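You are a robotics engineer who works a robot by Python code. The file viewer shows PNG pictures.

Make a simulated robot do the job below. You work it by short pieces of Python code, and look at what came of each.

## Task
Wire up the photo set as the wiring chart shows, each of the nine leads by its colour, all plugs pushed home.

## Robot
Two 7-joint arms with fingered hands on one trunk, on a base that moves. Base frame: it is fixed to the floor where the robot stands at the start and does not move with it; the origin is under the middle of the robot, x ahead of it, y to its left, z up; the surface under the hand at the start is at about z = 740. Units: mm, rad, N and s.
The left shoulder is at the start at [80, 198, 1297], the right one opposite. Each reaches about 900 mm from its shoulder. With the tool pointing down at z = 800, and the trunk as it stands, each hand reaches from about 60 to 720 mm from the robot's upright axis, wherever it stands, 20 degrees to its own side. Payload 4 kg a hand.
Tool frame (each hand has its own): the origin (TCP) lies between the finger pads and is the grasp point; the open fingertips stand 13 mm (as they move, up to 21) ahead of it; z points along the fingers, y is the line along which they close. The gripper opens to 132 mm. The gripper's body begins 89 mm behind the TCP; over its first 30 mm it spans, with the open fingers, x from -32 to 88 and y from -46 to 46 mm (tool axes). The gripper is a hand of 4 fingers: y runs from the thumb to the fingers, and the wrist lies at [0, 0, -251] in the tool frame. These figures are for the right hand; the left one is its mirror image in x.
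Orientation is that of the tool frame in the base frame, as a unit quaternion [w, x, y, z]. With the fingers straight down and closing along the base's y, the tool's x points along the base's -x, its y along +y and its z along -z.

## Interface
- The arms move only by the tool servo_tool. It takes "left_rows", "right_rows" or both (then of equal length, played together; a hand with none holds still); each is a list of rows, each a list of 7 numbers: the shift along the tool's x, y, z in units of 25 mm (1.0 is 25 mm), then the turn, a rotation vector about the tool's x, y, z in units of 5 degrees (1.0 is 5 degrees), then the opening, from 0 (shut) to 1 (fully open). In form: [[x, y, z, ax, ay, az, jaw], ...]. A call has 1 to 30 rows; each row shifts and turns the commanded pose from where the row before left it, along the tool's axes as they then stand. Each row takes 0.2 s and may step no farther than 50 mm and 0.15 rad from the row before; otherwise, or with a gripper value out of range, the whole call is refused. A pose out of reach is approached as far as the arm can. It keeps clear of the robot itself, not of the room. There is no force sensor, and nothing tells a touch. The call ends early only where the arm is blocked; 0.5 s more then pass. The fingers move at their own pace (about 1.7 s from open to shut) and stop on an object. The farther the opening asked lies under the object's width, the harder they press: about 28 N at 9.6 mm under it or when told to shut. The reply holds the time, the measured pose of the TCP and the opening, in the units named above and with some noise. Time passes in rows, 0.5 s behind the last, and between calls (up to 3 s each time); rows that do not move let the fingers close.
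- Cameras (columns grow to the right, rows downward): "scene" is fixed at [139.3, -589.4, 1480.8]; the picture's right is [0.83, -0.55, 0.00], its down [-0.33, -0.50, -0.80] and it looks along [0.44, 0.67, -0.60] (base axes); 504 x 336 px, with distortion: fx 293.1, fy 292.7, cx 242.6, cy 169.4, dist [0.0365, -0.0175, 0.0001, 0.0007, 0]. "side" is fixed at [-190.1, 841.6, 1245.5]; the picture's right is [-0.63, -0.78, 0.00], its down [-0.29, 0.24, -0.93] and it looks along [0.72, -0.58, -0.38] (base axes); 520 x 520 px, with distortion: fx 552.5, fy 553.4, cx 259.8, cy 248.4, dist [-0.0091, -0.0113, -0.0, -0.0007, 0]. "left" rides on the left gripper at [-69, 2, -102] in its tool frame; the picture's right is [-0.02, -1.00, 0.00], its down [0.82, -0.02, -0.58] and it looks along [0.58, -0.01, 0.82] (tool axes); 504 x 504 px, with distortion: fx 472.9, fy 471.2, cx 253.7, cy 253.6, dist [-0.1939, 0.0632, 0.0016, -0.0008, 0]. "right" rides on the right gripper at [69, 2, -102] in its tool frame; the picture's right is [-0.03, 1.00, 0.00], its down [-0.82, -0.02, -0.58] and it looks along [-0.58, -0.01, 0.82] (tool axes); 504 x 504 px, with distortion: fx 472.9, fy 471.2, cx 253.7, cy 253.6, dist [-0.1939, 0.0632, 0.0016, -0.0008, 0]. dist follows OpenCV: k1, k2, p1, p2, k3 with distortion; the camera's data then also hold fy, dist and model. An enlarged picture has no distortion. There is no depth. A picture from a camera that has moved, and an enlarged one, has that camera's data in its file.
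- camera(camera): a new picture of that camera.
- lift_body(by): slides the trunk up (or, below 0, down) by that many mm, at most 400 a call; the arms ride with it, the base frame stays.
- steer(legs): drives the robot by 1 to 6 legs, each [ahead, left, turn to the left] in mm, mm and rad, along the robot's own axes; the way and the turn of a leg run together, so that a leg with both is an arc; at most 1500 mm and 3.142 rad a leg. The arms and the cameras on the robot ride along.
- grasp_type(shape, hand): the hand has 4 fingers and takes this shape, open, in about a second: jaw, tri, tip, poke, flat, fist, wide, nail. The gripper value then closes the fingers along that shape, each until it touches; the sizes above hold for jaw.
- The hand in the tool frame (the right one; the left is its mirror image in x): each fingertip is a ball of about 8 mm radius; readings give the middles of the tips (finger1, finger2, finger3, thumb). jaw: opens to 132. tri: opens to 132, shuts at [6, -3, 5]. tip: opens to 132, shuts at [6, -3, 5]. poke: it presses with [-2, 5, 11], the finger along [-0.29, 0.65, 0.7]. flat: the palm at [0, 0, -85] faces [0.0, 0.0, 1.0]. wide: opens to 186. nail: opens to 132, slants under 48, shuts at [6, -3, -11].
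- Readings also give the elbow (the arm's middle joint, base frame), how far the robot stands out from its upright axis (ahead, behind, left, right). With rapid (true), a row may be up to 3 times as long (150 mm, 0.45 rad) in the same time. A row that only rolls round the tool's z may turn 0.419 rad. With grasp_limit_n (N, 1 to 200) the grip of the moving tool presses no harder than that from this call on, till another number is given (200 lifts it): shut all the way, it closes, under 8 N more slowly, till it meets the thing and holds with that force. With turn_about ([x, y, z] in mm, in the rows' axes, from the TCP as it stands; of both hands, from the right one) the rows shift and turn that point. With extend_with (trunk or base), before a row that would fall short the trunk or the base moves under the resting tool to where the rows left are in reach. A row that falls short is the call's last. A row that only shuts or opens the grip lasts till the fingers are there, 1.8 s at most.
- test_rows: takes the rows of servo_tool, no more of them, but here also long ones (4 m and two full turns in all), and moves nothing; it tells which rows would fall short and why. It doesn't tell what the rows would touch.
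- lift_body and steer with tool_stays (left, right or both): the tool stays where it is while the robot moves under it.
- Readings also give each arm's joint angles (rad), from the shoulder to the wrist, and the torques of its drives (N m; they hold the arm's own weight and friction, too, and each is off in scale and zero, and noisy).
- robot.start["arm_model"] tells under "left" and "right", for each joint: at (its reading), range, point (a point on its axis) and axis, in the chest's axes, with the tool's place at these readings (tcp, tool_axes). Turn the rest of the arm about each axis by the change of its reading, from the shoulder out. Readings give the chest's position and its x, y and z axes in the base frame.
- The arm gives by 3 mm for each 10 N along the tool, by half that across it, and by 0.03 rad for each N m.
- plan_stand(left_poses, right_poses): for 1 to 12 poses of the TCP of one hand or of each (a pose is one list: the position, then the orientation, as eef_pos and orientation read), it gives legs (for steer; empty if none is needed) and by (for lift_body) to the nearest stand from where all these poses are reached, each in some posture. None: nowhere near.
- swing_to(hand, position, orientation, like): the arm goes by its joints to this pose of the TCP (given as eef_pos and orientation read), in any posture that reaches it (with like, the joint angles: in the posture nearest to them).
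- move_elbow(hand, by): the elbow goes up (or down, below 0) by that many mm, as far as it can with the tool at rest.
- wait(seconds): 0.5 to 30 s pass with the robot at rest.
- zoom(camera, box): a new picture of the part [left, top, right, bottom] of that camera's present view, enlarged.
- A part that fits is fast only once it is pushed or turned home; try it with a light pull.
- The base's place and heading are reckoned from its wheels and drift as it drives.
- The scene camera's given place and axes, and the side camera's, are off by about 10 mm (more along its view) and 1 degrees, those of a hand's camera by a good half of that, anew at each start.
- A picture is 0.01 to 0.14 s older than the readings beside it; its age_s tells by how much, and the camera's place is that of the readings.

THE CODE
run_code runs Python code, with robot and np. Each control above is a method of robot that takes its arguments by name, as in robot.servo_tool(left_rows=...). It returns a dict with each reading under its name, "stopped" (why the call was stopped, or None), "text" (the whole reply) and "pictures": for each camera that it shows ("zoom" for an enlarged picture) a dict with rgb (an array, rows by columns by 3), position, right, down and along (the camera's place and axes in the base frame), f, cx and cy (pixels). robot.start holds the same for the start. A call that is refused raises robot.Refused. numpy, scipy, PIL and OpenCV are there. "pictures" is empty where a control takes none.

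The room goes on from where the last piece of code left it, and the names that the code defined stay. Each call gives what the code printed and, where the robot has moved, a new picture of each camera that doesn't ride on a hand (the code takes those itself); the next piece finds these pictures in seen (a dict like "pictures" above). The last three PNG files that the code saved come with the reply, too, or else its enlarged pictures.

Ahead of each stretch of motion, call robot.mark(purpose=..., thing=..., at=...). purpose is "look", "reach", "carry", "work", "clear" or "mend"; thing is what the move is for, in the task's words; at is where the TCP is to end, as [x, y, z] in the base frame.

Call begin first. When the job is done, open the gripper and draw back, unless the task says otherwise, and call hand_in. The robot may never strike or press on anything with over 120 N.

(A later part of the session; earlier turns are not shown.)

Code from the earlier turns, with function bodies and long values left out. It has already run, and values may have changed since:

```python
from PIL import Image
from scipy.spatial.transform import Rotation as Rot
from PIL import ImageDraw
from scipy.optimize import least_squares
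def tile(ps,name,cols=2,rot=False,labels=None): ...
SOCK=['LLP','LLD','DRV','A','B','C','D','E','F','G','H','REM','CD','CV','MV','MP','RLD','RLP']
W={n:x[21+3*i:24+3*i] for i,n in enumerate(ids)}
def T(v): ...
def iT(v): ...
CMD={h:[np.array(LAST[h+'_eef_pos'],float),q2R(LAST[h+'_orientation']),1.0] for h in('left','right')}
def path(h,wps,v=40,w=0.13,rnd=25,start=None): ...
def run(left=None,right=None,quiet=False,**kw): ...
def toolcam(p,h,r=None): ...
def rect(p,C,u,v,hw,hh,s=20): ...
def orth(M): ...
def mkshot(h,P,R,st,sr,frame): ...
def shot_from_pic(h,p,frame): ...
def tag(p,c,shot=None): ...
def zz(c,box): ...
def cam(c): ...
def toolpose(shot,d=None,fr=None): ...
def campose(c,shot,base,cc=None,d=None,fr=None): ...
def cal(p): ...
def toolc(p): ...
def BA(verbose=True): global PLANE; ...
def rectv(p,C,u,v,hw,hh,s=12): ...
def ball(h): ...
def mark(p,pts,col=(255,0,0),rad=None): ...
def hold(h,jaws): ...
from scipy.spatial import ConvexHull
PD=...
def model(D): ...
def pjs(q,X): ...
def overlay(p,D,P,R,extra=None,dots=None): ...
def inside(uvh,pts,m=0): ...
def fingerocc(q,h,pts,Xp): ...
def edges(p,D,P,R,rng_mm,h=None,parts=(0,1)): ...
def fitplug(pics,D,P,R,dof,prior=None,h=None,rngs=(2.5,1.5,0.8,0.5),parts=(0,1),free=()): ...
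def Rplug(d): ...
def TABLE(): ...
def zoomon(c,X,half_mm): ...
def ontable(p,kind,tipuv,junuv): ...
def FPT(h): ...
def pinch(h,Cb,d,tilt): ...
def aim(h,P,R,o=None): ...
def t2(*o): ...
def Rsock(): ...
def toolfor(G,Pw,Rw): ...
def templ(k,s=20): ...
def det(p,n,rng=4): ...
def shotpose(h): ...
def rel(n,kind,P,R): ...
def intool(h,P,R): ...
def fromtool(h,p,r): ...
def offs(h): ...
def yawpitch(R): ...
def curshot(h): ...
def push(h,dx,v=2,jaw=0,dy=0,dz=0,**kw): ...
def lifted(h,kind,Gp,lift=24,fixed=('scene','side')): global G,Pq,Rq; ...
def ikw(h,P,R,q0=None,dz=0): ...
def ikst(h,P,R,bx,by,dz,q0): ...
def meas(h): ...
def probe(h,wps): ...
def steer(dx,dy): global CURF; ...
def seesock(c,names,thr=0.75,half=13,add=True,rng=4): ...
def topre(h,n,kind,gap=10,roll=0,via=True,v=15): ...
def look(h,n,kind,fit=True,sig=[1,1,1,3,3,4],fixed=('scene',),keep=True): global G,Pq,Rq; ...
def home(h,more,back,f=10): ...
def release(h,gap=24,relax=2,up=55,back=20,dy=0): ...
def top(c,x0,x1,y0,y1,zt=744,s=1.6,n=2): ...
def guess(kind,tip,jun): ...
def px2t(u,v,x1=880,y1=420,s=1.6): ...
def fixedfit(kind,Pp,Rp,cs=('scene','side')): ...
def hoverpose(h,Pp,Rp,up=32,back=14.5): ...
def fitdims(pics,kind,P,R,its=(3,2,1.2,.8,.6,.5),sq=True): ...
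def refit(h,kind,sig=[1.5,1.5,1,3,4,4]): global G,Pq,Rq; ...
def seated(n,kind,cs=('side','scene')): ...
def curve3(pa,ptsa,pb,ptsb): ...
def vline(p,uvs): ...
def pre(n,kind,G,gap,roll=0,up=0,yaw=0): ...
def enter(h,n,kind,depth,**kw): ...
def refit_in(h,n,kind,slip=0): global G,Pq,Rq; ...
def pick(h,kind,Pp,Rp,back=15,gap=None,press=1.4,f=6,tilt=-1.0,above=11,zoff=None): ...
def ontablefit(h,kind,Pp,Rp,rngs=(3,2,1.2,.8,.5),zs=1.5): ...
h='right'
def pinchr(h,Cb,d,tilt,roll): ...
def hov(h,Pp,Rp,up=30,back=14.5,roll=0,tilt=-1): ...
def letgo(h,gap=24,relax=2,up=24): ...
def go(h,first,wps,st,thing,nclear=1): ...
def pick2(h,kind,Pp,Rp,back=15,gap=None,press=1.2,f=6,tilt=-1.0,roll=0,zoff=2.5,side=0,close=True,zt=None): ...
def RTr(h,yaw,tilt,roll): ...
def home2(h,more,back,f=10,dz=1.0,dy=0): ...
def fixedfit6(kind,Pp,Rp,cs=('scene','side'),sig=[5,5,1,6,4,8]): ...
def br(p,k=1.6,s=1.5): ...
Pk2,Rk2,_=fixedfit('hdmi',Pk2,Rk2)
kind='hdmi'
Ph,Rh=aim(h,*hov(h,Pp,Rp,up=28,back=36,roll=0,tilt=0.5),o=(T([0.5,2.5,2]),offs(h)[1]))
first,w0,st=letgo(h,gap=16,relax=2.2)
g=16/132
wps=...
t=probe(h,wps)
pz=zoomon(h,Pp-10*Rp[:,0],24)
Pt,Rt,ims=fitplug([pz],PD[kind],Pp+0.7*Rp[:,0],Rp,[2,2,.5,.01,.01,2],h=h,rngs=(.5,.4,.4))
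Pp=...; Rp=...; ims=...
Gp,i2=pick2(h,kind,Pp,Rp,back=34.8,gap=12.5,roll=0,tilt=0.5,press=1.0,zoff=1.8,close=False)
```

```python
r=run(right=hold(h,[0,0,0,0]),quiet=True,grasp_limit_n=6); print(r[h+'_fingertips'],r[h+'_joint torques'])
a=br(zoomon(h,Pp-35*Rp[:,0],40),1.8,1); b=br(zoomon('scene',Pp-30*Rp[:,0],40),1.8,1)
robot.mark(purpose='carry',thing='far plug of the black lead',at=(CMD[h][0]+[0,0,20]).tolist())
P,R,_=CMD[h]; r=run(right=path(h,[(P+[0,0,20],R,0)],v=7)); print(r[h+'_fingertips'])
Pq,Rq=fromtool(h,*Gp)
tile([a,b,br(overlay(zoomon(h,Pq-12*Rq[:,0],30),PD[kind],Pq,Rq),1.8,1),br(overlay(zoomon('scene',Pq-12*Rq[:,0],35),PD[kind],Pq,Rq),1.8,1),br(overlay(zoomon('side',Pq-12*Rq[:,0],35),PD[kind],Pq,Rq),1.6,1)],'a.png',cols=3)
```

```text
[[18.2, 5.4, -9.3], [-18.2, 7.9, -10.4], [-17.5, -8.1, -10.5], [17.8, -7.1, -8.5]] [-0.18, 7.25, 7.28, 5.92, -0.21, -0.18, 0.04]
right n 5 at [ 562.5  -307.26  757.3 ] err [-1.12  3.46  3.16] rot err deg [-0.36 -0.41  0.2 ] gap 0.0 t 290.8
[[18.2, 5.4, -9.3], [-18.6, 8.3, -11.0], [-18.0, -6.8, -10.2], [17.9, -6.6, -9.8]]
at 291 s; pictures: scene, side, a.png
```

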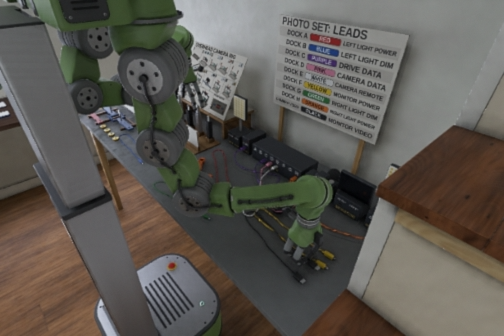

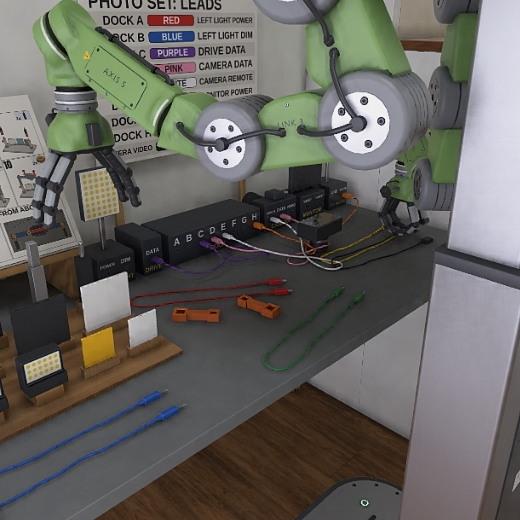

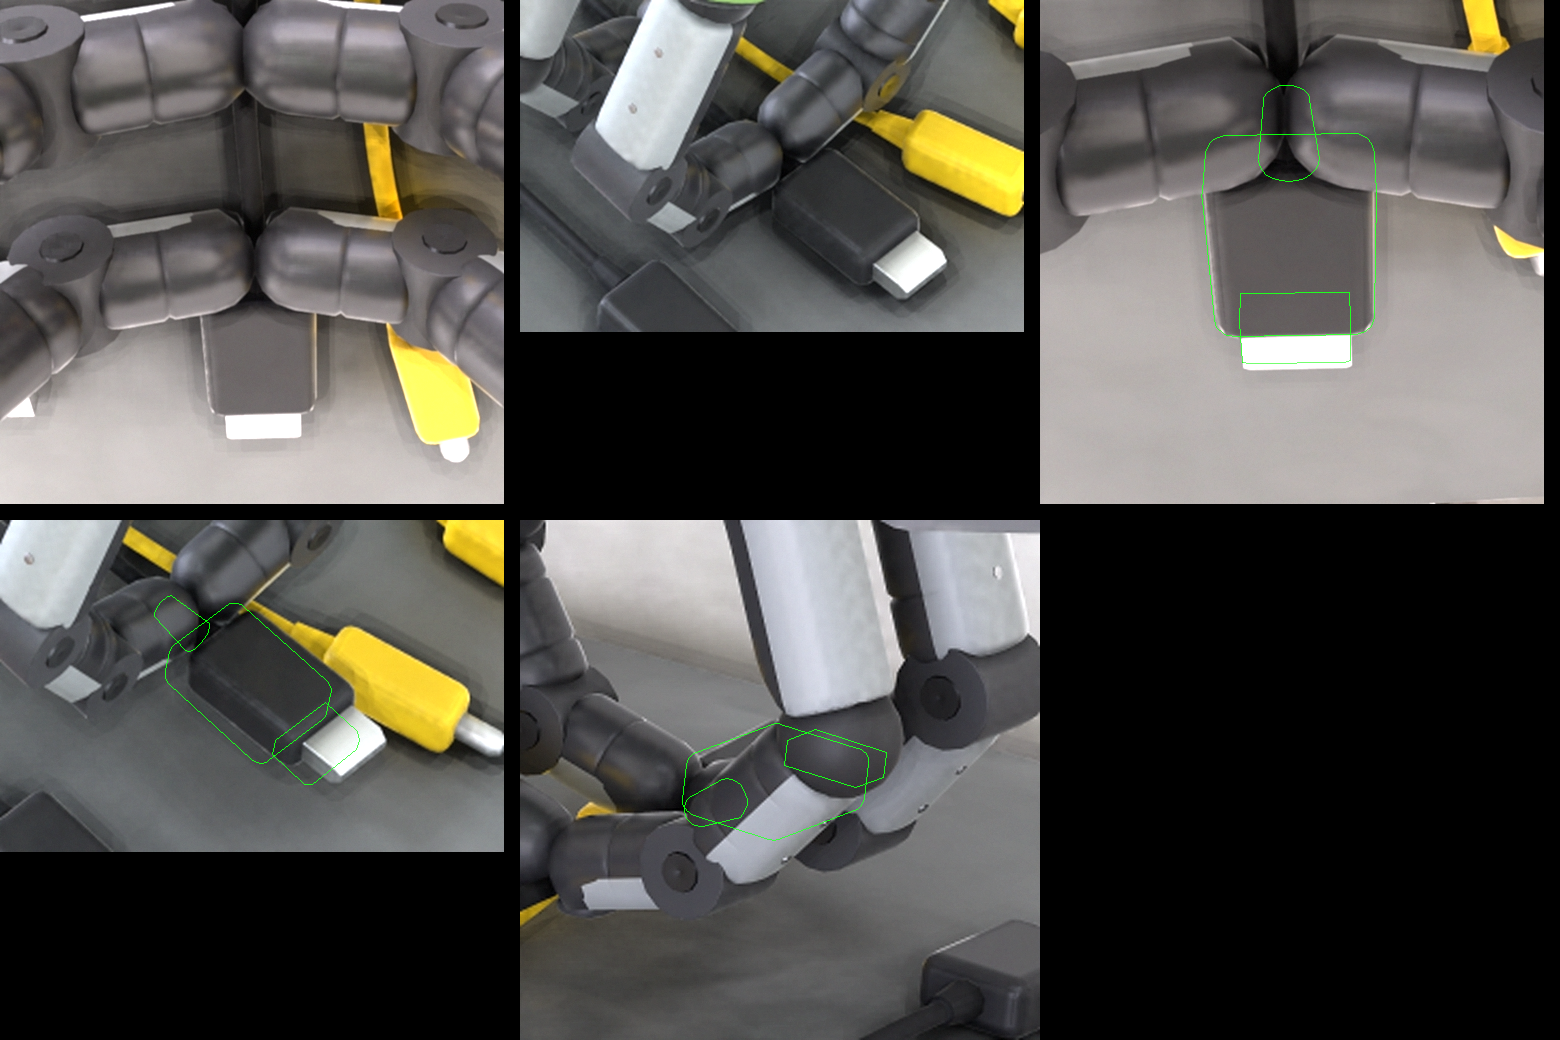

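```python
def fitmulti(pics,D,P,R,sig,h,rngs=(2,1.2,.8,.6,.5),offs0=None,parts=(0,1),osig=5):
    """pics[0] fixes the place; the others may be shifted and so only tell the orientation"""
    P0,R0=P.copy(),R.copy(); sg=np.array(sig,float); m=len(pics); x=np.zeros(6+3*(m-1))
    if offs0 is not None: x[6:]=np.ravel(offs0)
    pose=lambda x:(P0+R0@x[:3],R0@Rot.from_rotvec(np.radians(x[3:6])).as_matrix())
    of=lambda x,k:np.zeros(3) if k==0 else x[3+3*k:6+3*k]
    sc=np.r_[sg,[osig]*(3*(m-1))]
    for rg in rngs:
        P,R=pose(x); E=[edges(p,D,P+of(x,k),R,rg,h,parts) for k,p in enumerate(pics)]
        arr=[(k,q,[np.array(c) for c in zip(*e)]) for k,(q,e) in enumerate(E) if e]
        def f(y):
            z=y*sc; P,R=pose(z); return np.concatenate([((pjs(q,P+of(z,k)+X@R.T)-uv)*n).sum(1)/np.maximum(0.25*ppm,1.5)*w for k,q,(X,uv,n,ppm,w) in arr])
        def g(y):
            r=f(y); return np.r_[np.sign(r)*np.sqrt(np.log1p(r**2))*0.7,y]
        s=least_squares(g,x/sc); x=s.x*sc
    P,R=pose(x); cov=np.sqrt(np.diag(np.linalg.inv(s.jac.T@s.jac)))*sc
    print('fit d',x,'sd',cov[:6],'n',[len(e) for q,e in E],'medres',np.median(np.abs(f(s.x))).round(2))
    return P,R,[overlay(p,D,P+of(x,k),R,dots=[e_[1] for e_ in e]) for k,(p,(q,e)) in enumerate(zip(pics,E))]
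PD['hdmi']['pol']=-1
ps=[zoomon(h,Pq-8*Rq[:,0],22),zoomon('scene',Pq-8*Rq[:,0],30)]
P_,R_,ims=fitmulti(ps,PD[kind],Pq,Rq,[1,1,1.5,3,5,3],h,offs0=[T([2,-4,0])],rngs=(1.5,1,.7,.5,.5)); print(yawpitch(R_),intool(h,P_,R_)[0])
tile([br(i,1.8,1.6) for i in ims],'a.png')
```

```text
fit d [ 2.49 -0.05 -1.51 -0.16 -4.06  0.04  5.25  1.26 -0.64] sd [0.55 0.06 0.41 0.59 0.32 0.22] n [165, 176] medres 0.32
yaw -94.0 nosedown -3.9 roll 0.2 [-55.26  -0.05  -7.61]
at 291 s; pictures: a.png
```

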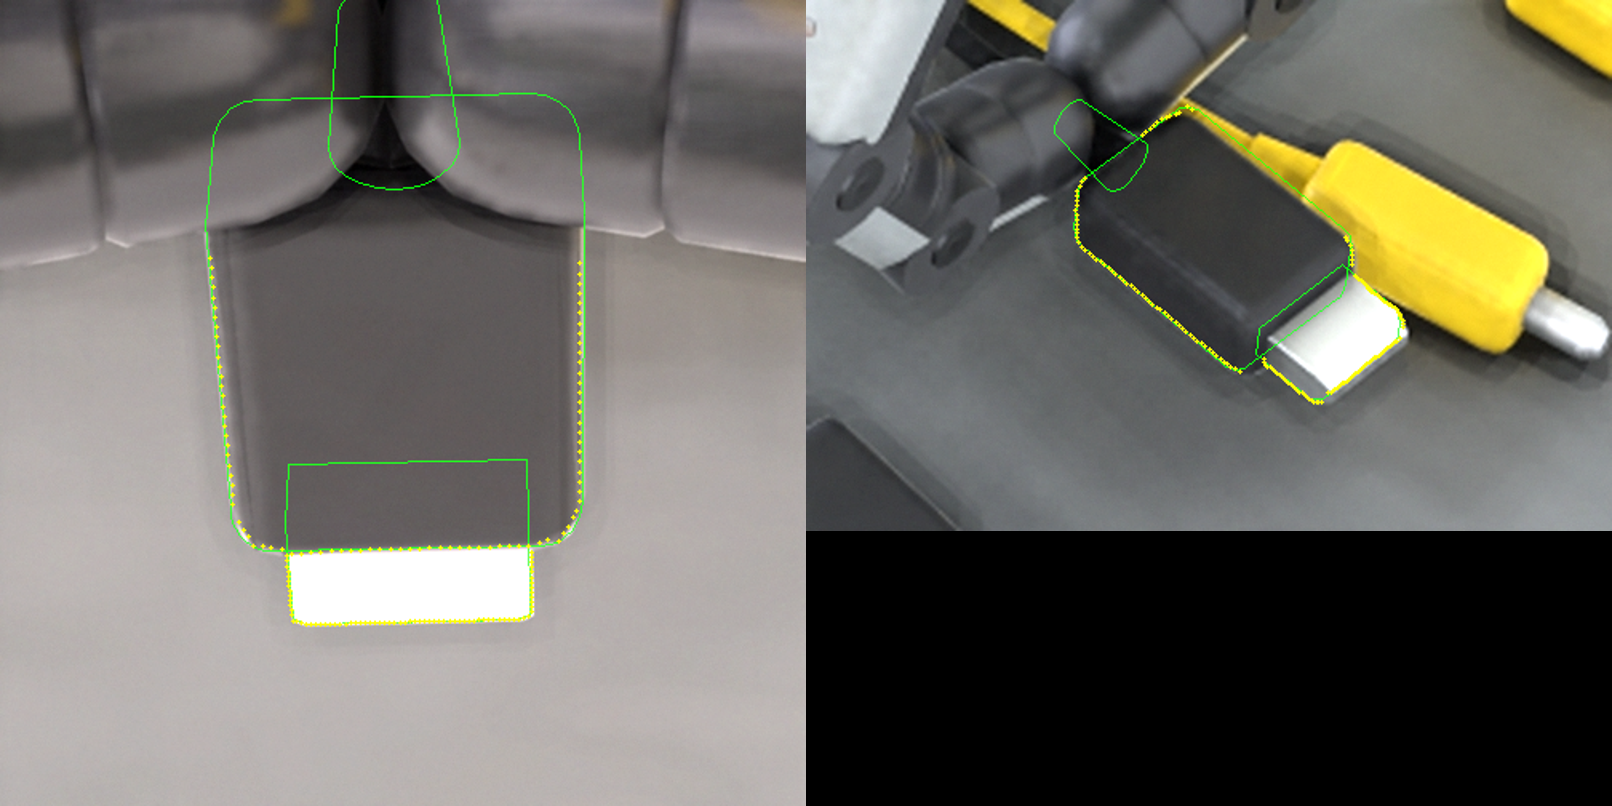

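```python
G=intool(h,P_,R_); G=(np.array([-54.5,0,-8.2]),G[1]); n='CV'; ROLL=0
P1,R1_=aim(h,*pre(n,kind,G,10),o=(T([0.3,4.2,1.5]),offs(h)[1]))
wps=[(T([635,-295,785]),RTr(h,-55,-2,0),0,25),(T([738,-240,783]),RTr(h,-5,-3,0),0,28),(P1+T([-6,-3,4]),R1_,0,18),(P1,R1_,0,8)]
t=probe(h,wps); print(t, iT(P1))
if t.startswith('every'):
    robot.mark(purpose='carry',thing='black plug to camera VIDEO',at=P1.tolist())
    r=run(right=path(h,wps)); print(r[h+'_fingertips'],r[h+'_joint angles'],r[h+'_joint torques'])
    seesock(h,SOCK); BA(False); Pq,Rq=fromtool(h,*G); rel(n,kind,Pq,Rq)
    tile([br(overlay(zoomon(c,Pq,s_),PD[kind],Pq,Rq,[W[n]]),2,1) for c,s_ in((h,28),('scene',32),('side',32))],'a.png',cols=3)
```

```text
every row is in reach [ 754.93 -200.11  770.67]
right n 17 at [ 755.05 -196.    775.6 ] err [0.12 4.11 4.93] rot err deg [-0.21 -0.31  0.19] gap 0.0 t 294.4
[[18.2, 5.4, -9.3], [-18.6, 8.3, -11.0], [-18.0, -6.8, -10.2], [17.9, -6.6, -9.8]] [0.346, 0.281, 0.257, 1.197, 2.316, 2.251, 0.419] [0.37, 13.69, 11.15, 6.91, 0.02, 0.12, 0.01]
right sockets score(dy,dz): REM:- CD:- CV:0.88(-0.1,0.2) MV:-
tip rel CV [-11.5   -1.25   3.22] face rel [-20.8   -1.25   3.24] yaw -0.0 nosedown 0.1 roll 0.1
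at 294 s; pictures: scene, side, a.png
```

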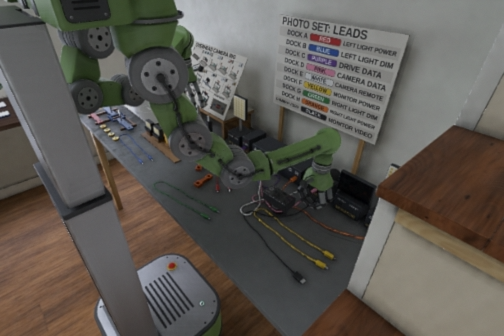

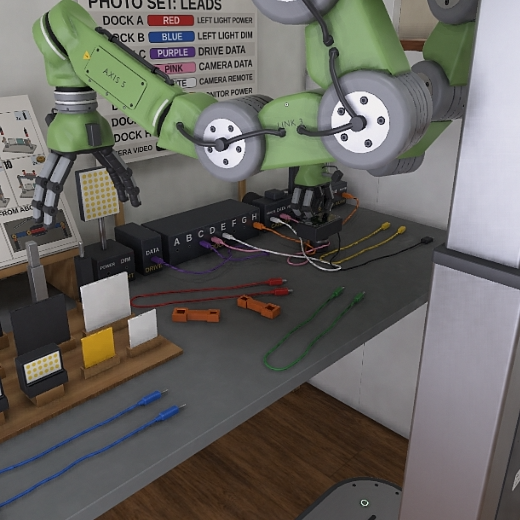

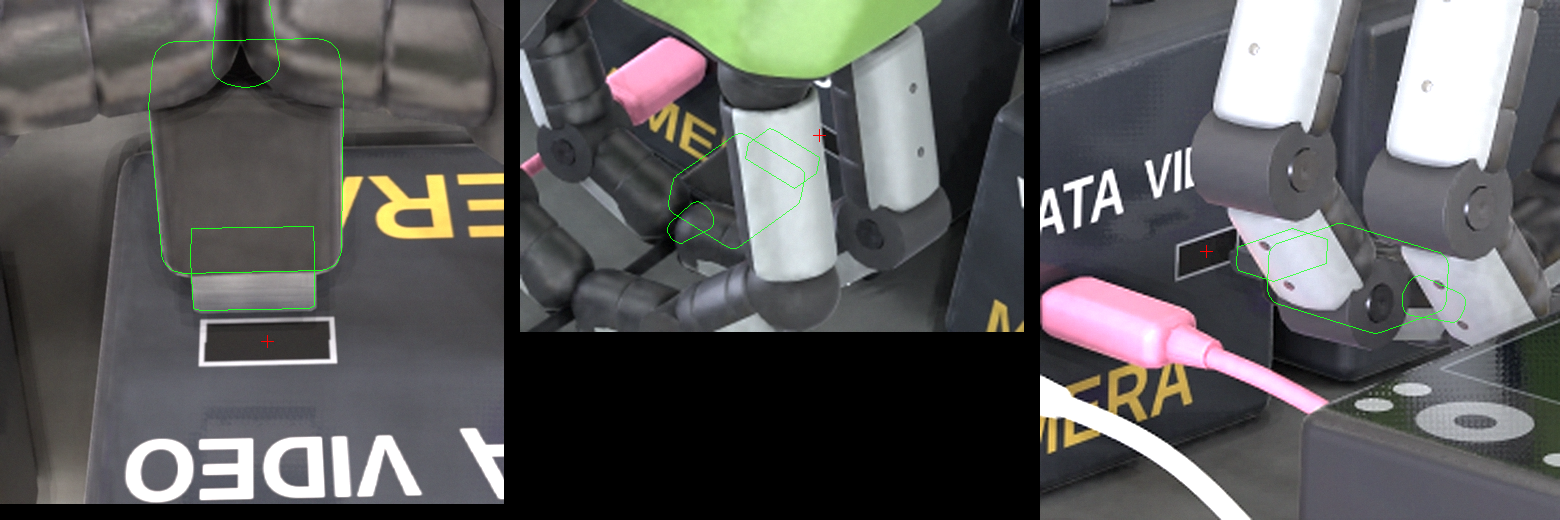

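```python
def mirr(p,D,P,R,n,k=2.5,s=1.6):
    q=cal(p); im=Image.fromarray(br(p,k,s)); Dr=ImageDraw.Draw(im,'RGBA'); a=Rsock()[:,0]
    for j,part in enumerate(model(D)[:2]):
        X=P+part@R.T
        for col,Y in(((0,255,0,150),X),((0,200,255,150),X-2*np.outer((X-W[n])@a,a))):
            uv=(pjs(q,Y)+.5)*s-.5; hh=ConvexHull(uv).vertices; Dr.line([tuple(u) for u in uv[np.r_[hh,hh[0]]]],fill=col)
    u,v=(pjs(q,np.array([W[n]]))[0]+.5)*s-.5; Dr.line([u-6,v,u+6,v],fill=(255,0,0,255)); Dr.line([u,v-6,u,v+6],fill=(255,0,0,255))
    return np.array(im)
pz=zoomon(h,W[n],21); tile([br(pz,2.5,1.6),mirr(pz,PD[kind],Pq,Rq,n)],'a.png'); print(iT(shotpose(h)[0]),iT(offs(h)[0]))
```

```text
[ 753.72 -197.12  775.5 ] [-1.21  2.99  4.84]
at 294 s; pictures: a.png
```

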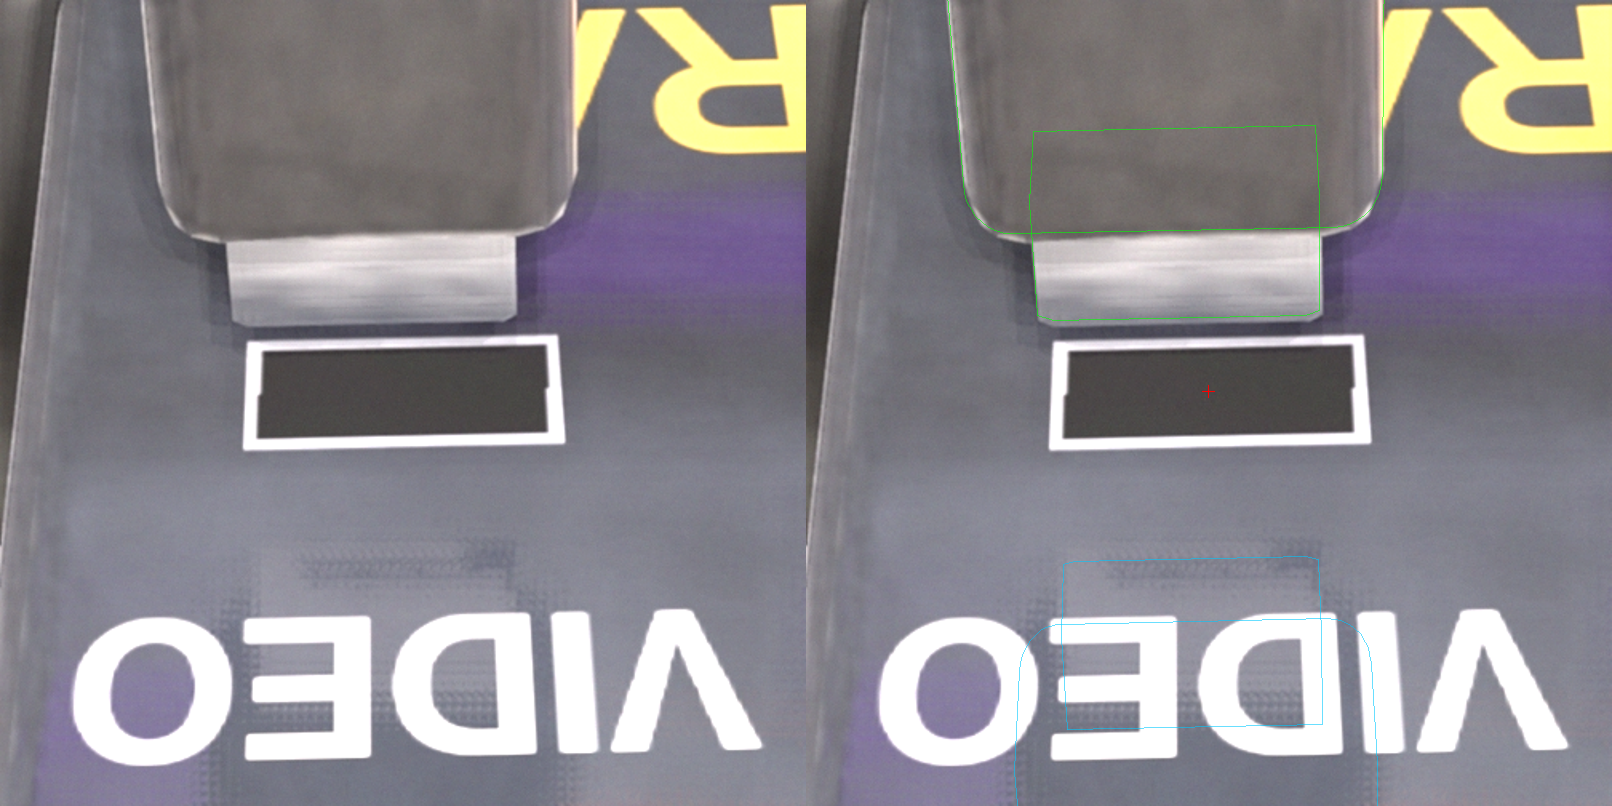

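```python
G=(G[0]+G[1]@np.array([0.5,0,-0.2]),G[1])
P,R,_=CMD[h]; P1=P+Rsock()@[8.3,1.1,-2.7]
r=run(right=path(h,[(P1+Rsock()@[-3.5,0,0],R,0,4),(P1,R,0,3)])); print(r[h+'_fingertips'],r[h+'_joint torques'])
seesock(h,[n],thr=0.5); BA(False); Pq,Rq=fromtool(h,*G); rel(n,kind,Pq,Rq)
pz=zoomon(h,W[n],18); tile([br(pz,2.5,1.6),mirr(pz,PD[kind],Pq,Rq,n)],'a.png')
```

```text
right n 5 at [ 763.42 -194.8   769.4 ] err [0.19 4.24 1.43] rot err deg [-0.21 -0.31  0.19] gap 0.0 t 295.8
[[18.2, 5.4, -9.3], [-18.6, 8.3, -11.0], [-18.0, -6.8, -10.2], [18.8, -7.5, -9.5]] [-0.09, 14.75, 10.84, 6.48, -0.03, -0.01, 0.07]
right sockets score(dy,dz): CV:0.70(-0.1,-2.4)
tip rel CV [-1.26  0.09 -1.86] face rel [-10.56   0.08  -1.85] yaw 0.0 nosedown 0.1 roll 0.1
at 296 s; pictures: scene, side, a.png
```

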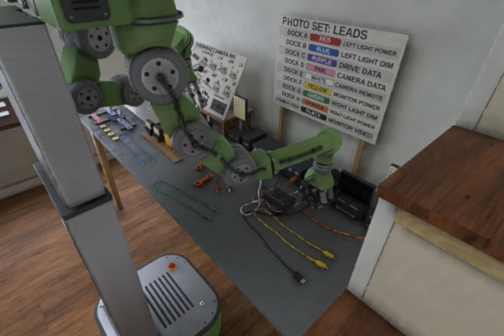

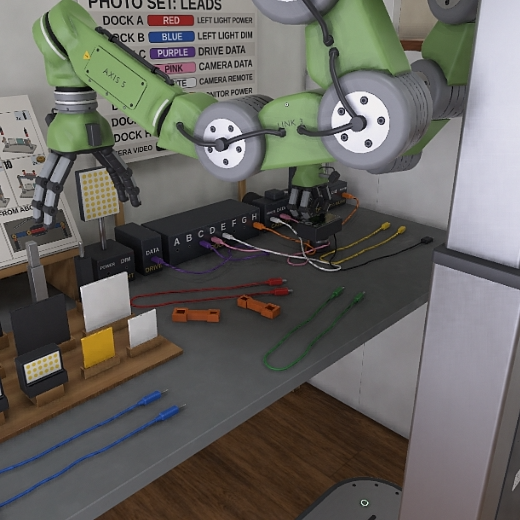

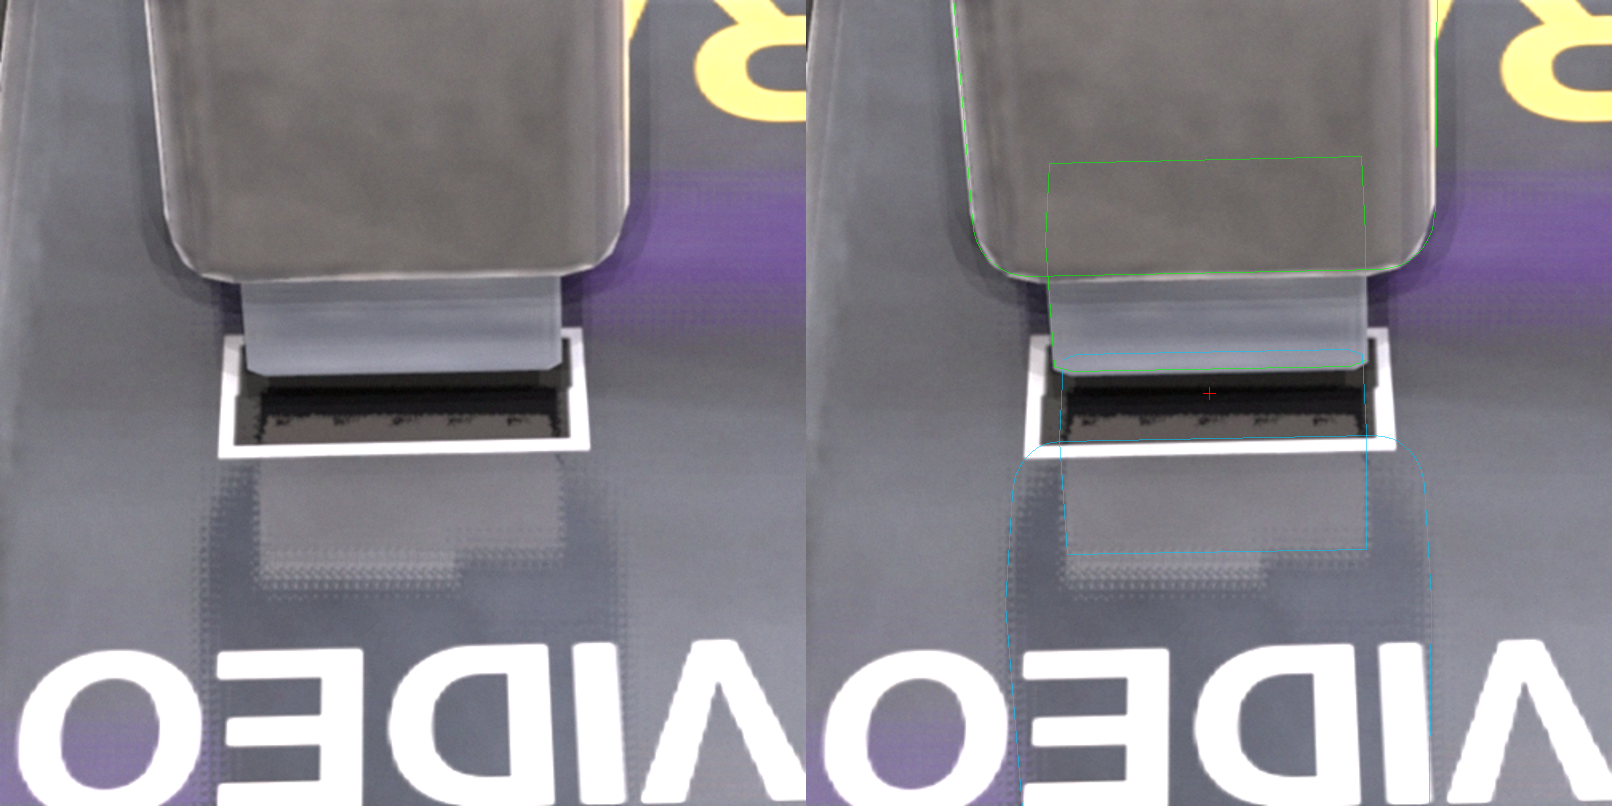

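```python
robot.mark(purpose='work',thing='black plug into camera VIDEO',at=pre(n,kind,G,-9.3)[0].tolist())
P,R,_=CMD[h]; P1=P+Rsock()@[0.3,0,1.5]
r=run(right=path(h,[(P1,R,0,1.5),(P1+Rsock()@[6.5,0,0],R,0,2)])); print(r[h+'_fingertips'],r[h+'_joint torques'])
Pq,Rq=fromtool(h,*G); rel(n,kind,Pq,Rq)
pz=zoomon(h,W[n]-6*Rq[:,0],22); tile([br(pz,2.5,1.6),mirr(pz,PD[kind],Pq,Rq,n)],'a.png')
```

```text
right n 6 at [ 767.96 -194.69  771.2 ] err [-2.07  4.38  1.73] rot err deg [-0.42  0.16  0.2 ] gap 0.0 t 297.2
[[18.2, 5.4, -9.3], [-18.6, 8.3, -11.0], [-18.0, -6.8, -10.2], [18.8, -7.5, -9.5]] [-0.78, 18.21, 12.49, 7.59, 0.39, -0.56, 0.05]
tip rel CV [ 2.37  0.15 -1.74] face rel [-6.92  0.14 -1.65] yaw 0.1 nosedown 0.6 roll -0.1
at 297 s; pictures: scene, side, a.png
```

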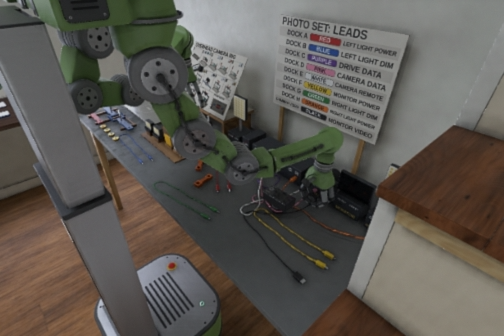

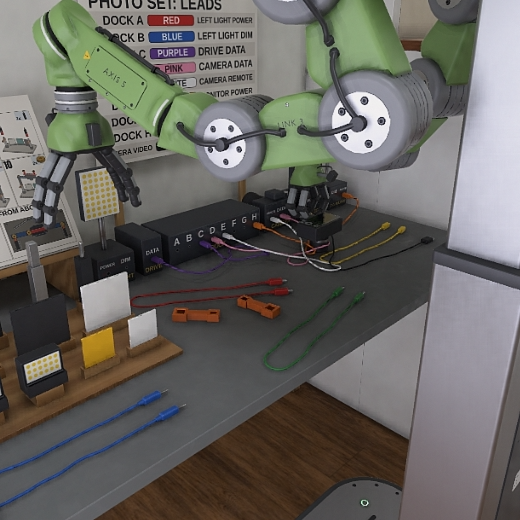

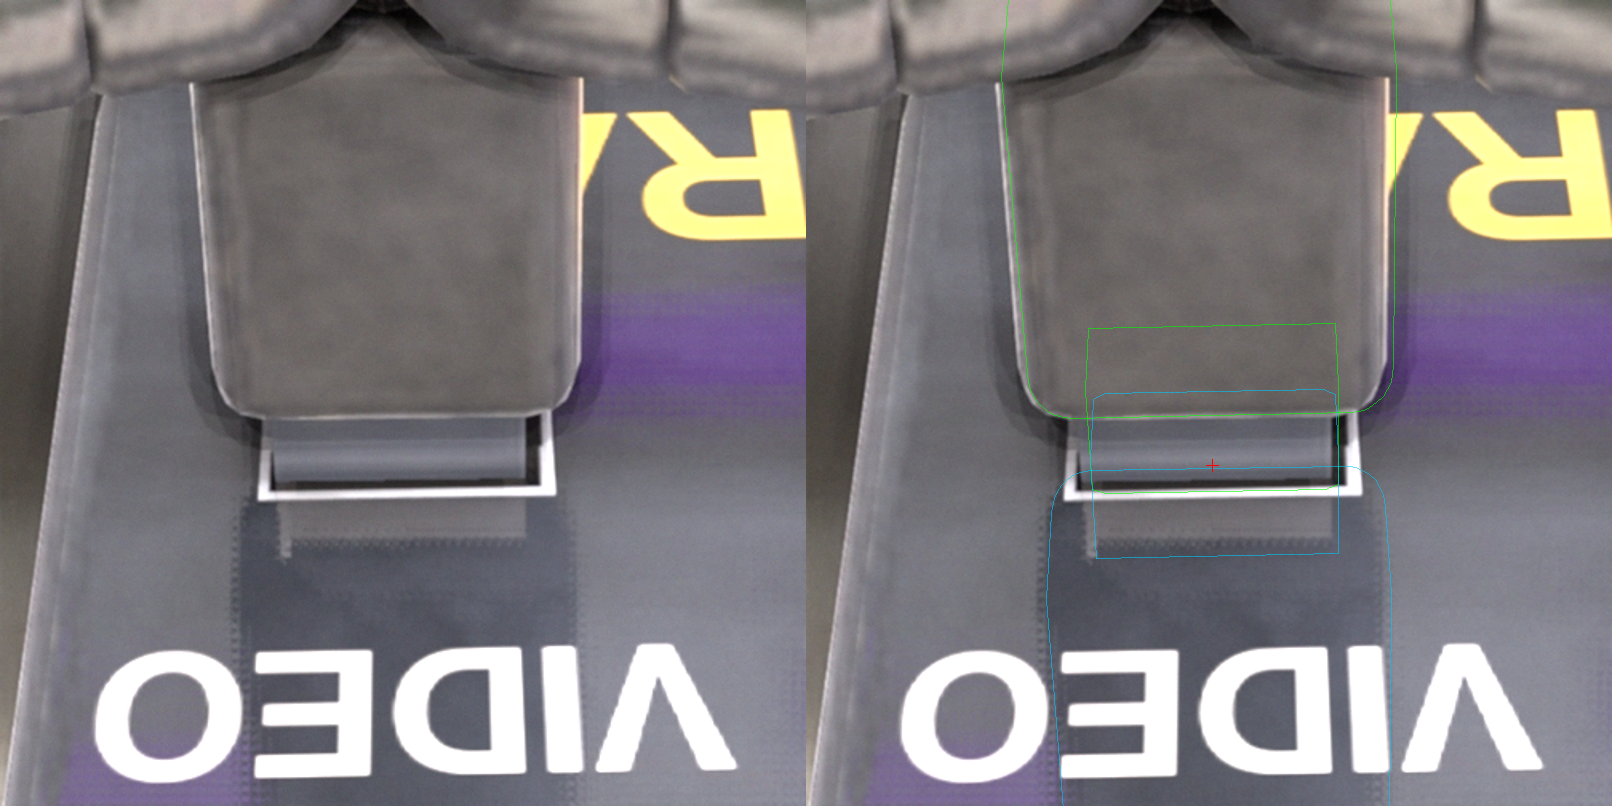

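```python
r=push(h,7,v=2,dy=0.3,dz=0.7,grasp_limit_n=8)
Pq,Rq=fromtool(h,*G); rel(n,kind,Pq,Rq)
pz=zoomon(h,W[n]-12*Rq[:,0],28); tile([br(pz,2.3,1.3),br(zoomon('scene',W[n]-20*Rq[:,0],35),2,1.3)],'a.png')
```

```text
right n 6 at [ 773.61 -196.41  771.9 ] err [-3.42  2.39  1.73] rot err deg [-0.41  0.27  0.2 ] gap 0.0 t 298.7
[[18.9, 5.8, -9.3], [-18.6, 8.3, -11.0], [-18.0, -6.8, -10.2], [18.8, -7.5, -9.5]] tq [-1.59, 20.12, 14.19, 8.52, 0.57, -0.8, 0.06]
tip rel CV [ 8.03 -1.56 -1.17] face rel [-1.27 -1.57 -1.06] yaw 0.1 nosedown 0.7 roll -0.1
at 299 s; pictures: scene, side, a.png
```

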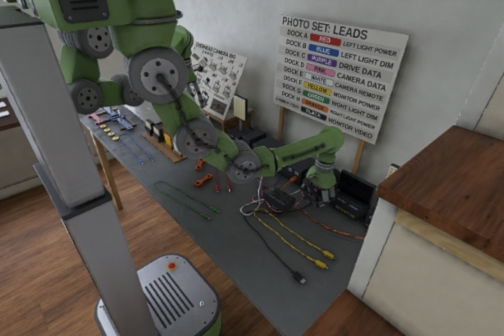

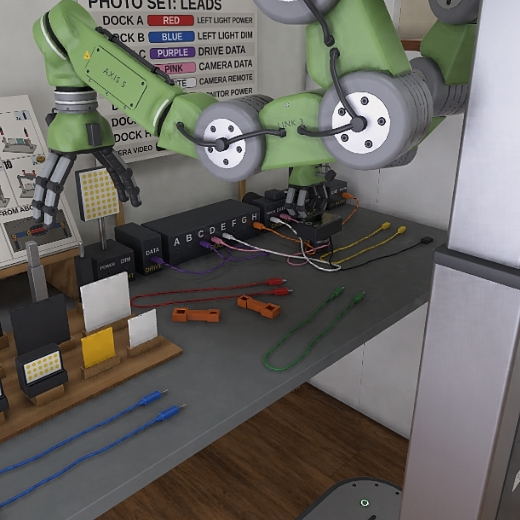

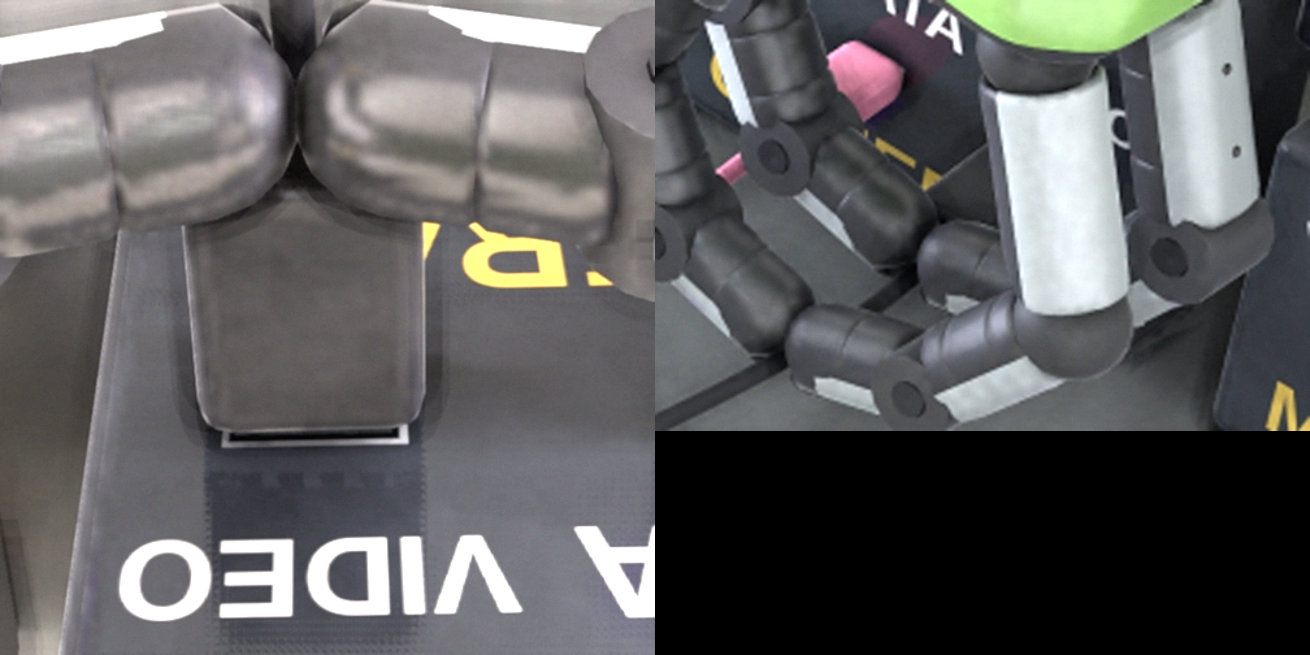

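```python
ims=home2(h,7.5,10,f=8,dz=0.8); tile([br(i,2.2,1) for i in ims+seated(n,kind)],'a.png',cols=2)
```

```text
right n 5 at [ 777.32 -194.7   770.4 ] err [-7.22  4.13 -0.57] rot err deg [-0.3   0.38 -0.15] gap 0.0 t 299.8
[[18.9, 5.8, -9.3], [-18.6, 8.3, -11.0], [-17.4, -8.0, -9.7], [18.8, -7.5, -9.5]] tq [-2.69, 25.48, 17.0, 10.49, 1.65, -2.07, 0.1]
right n 5 at [ 775.54 -194.41  772.  ] err [1.01 4.38 1.83] rot err deg [-0.54  0.05  0.2 ] gap 0.0 t 301.1
[[18.9, 5.8, -9.3], [-18.6, 8.3, -11.0], [-17.4, -8.0, -9.7], [18.8, -7.5, -9.5]] tq [-0.92, 15.41, 11.5, 6.73, 0.21, 0.47, -0.06]
at 301 s; pictures: scene, side, a.png
```

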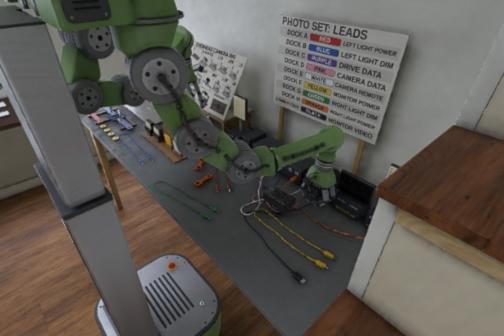

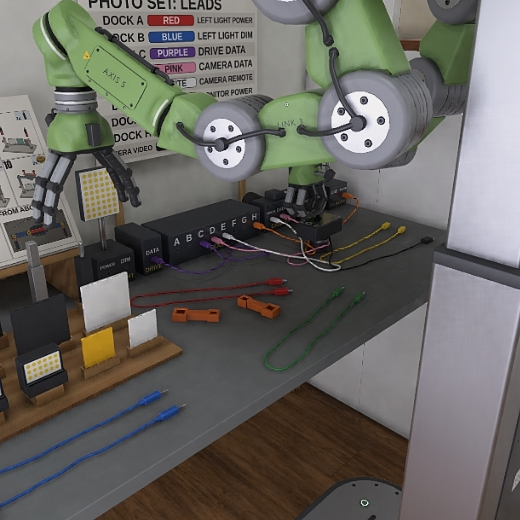

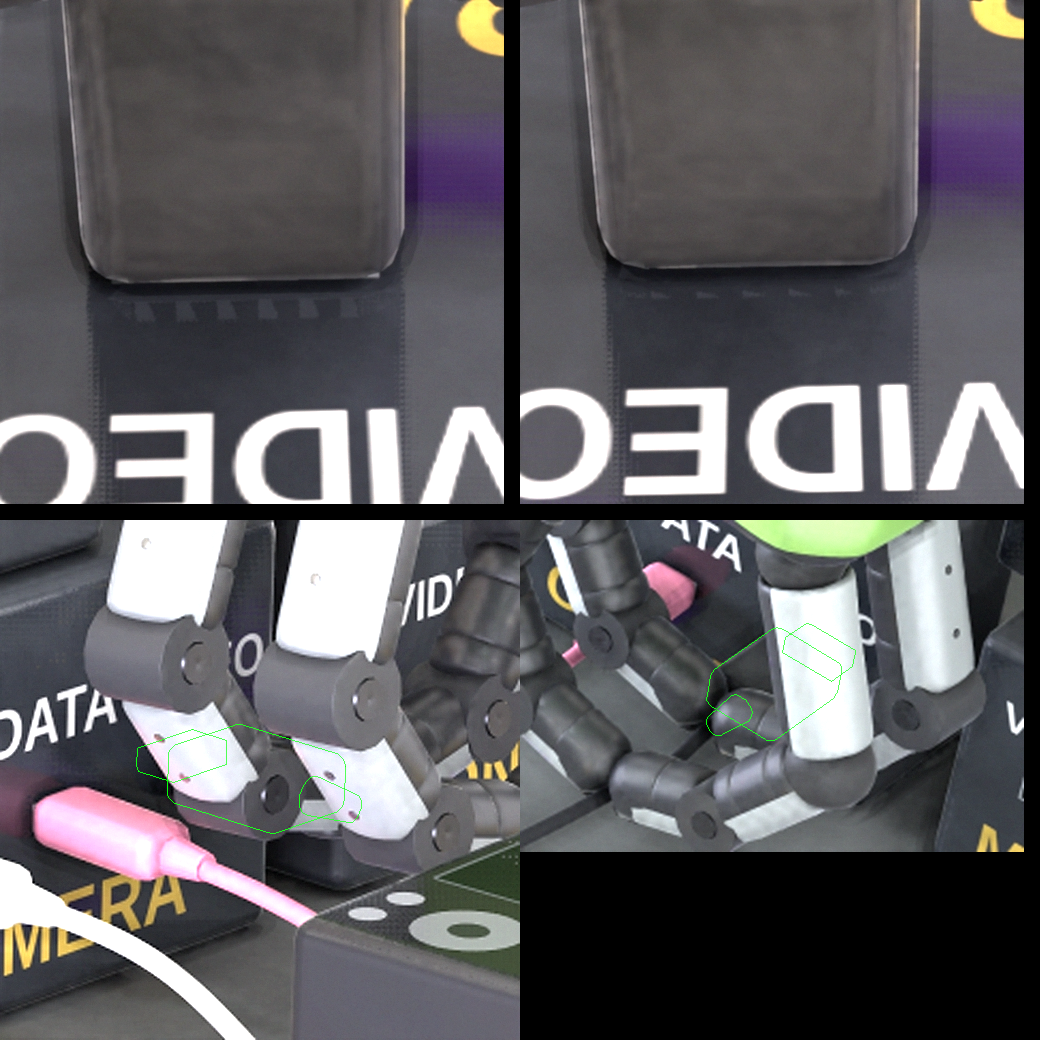

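```python
I=top('scene',400,880,-420,160,s=2); I.save('b.png')
Pk2,Rk2,ims=fixedfit('hdmi',Pk2,Rk2); tile([br(i,1.8,1) for i in ims],'a.png')
```

```text
fit d [-0.5  -1.2   0.    0.   -0.   -2.49] sd [0.12 0.12 0.01 0.01 0.01 0.47] n [109, 128] medres 0.79
plug [ 508.46 -356.76  745.64] yaw -92.9 nosedown -0.0 roll 0.0
at 301 s; pictures: b.png, a.png
```

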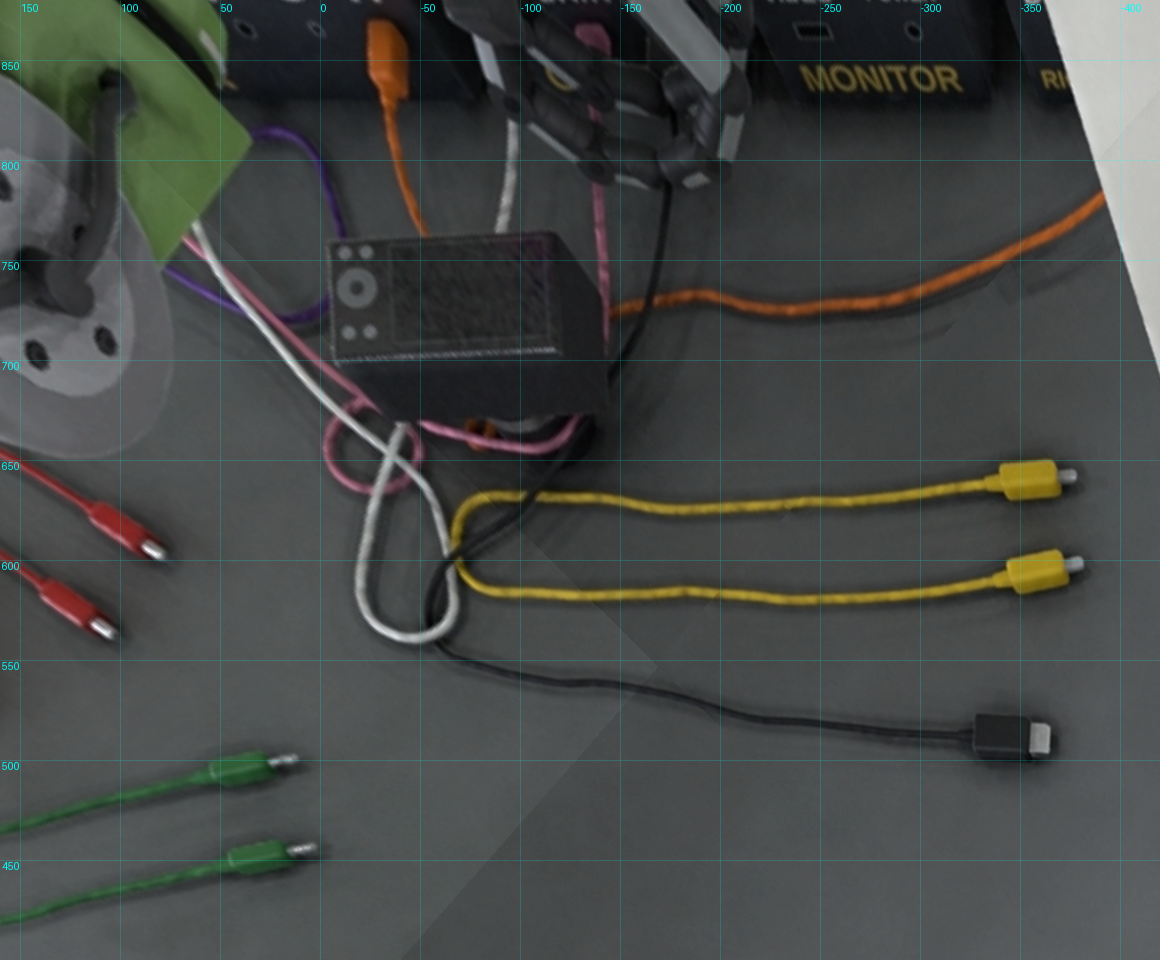

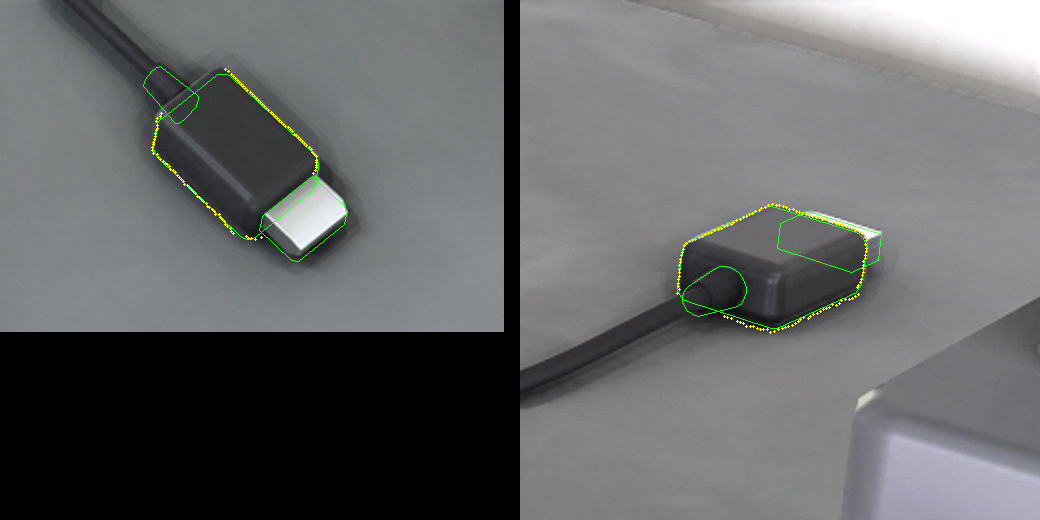

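```python
Pp,Rp=Pk2+T([-1,4,0]),Rk2.copy()
Ph,Rh=aim(h,*hov(h,Pp,Rp,up=30,back=19,roll=0,tilt=2.5),o=(T([0,3,2.3]),offs(h)[1]))
first,w0,st=letgo(h,gap=16,relax=0.5); g=29/132
first=[(p_[0]+T([-1.5,0,0]),p_[1],p_[2]) for p_ in first]; st=first[-1]
wps=w0+[(T([745,-250,812]),RTr(h,-15,0,0),22/132,25),(Ph+[0,0,18],Rh,g,42),(Ph,Rh,g,12)]
t=probe(h,wps); print(t)
if t.startswith('every'):
    robot.mark(purpose='clear',thing='black plug in camera VIDEO',at=w0[0][0].tolist()); r=run(right=first,quiet=True)
    robot.mark(purpose='reach',thing='other plug of the black lead',at=Ph.tolist())
    r=run(right=path(h,wps,start=st)); print(r[h+'_joint torques'],r[h+'_joint angles'],r[h+'_fingertips'])
    PD['hdmi']['pol']=1; pz=zoomon(h,Pp-10*Rp[:,0],26)
    P_,R_,ims=fitplug([pz],PD[kind],Pp,Rp,[5,5,.01,.01,.01,.01],h=h,rngs=(3,2,1,.6),parts=(1,))
    P_,R_,ims=fitplug([pz],PD[kind],P_,R_,[2,2,1,.01,.01,3],h=h,rngs=(.8,.6,.5,.4)); print(iT(P_),yawpitch(R_))
    tile([br(ims[0],1.8,1),cam(h)]+[br(i,1.8,1) for i in seated('CV',kind)],'a.png',cols=2)
```

```text
every row is in reach
right n 19 at [ 510.15 -316.96  767.3 ] err [0.66 2.38 3.97] rot err deg [-0.24 -0.15  0.24] gap 27.3 t 306.3
[-0.28, 6.41, 8.24, 6.72, -0.07, 0.02, -0.03] [0.977, -0.176, 0.255, 1.768, 2.29, 2.286, 1.386] [[18.6, 21.4, -9.5], [-18.3, 21.8, -10.2], [-18.1, -22.3, -10.3], [19.5, -21.6, -10.8]]
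fit d [ 3.36  0.15  0.    0.   -0.   -0.  ] sd [0.08 0.08 0.01 0.01 0.01 0.01] n [76] medres 0.23
fit d [-1.76  0.09  1.78  0.   -0.   -0.42] sd [0.31 0.05 0.32 0.01 0.01 0.18] n [177] medres 0.14
[ 507.61 -354.37  747.42] yaw -93.4 nosedown -0.0 roll 0.0
at 306 s; pictures: scene, side, a.png
```

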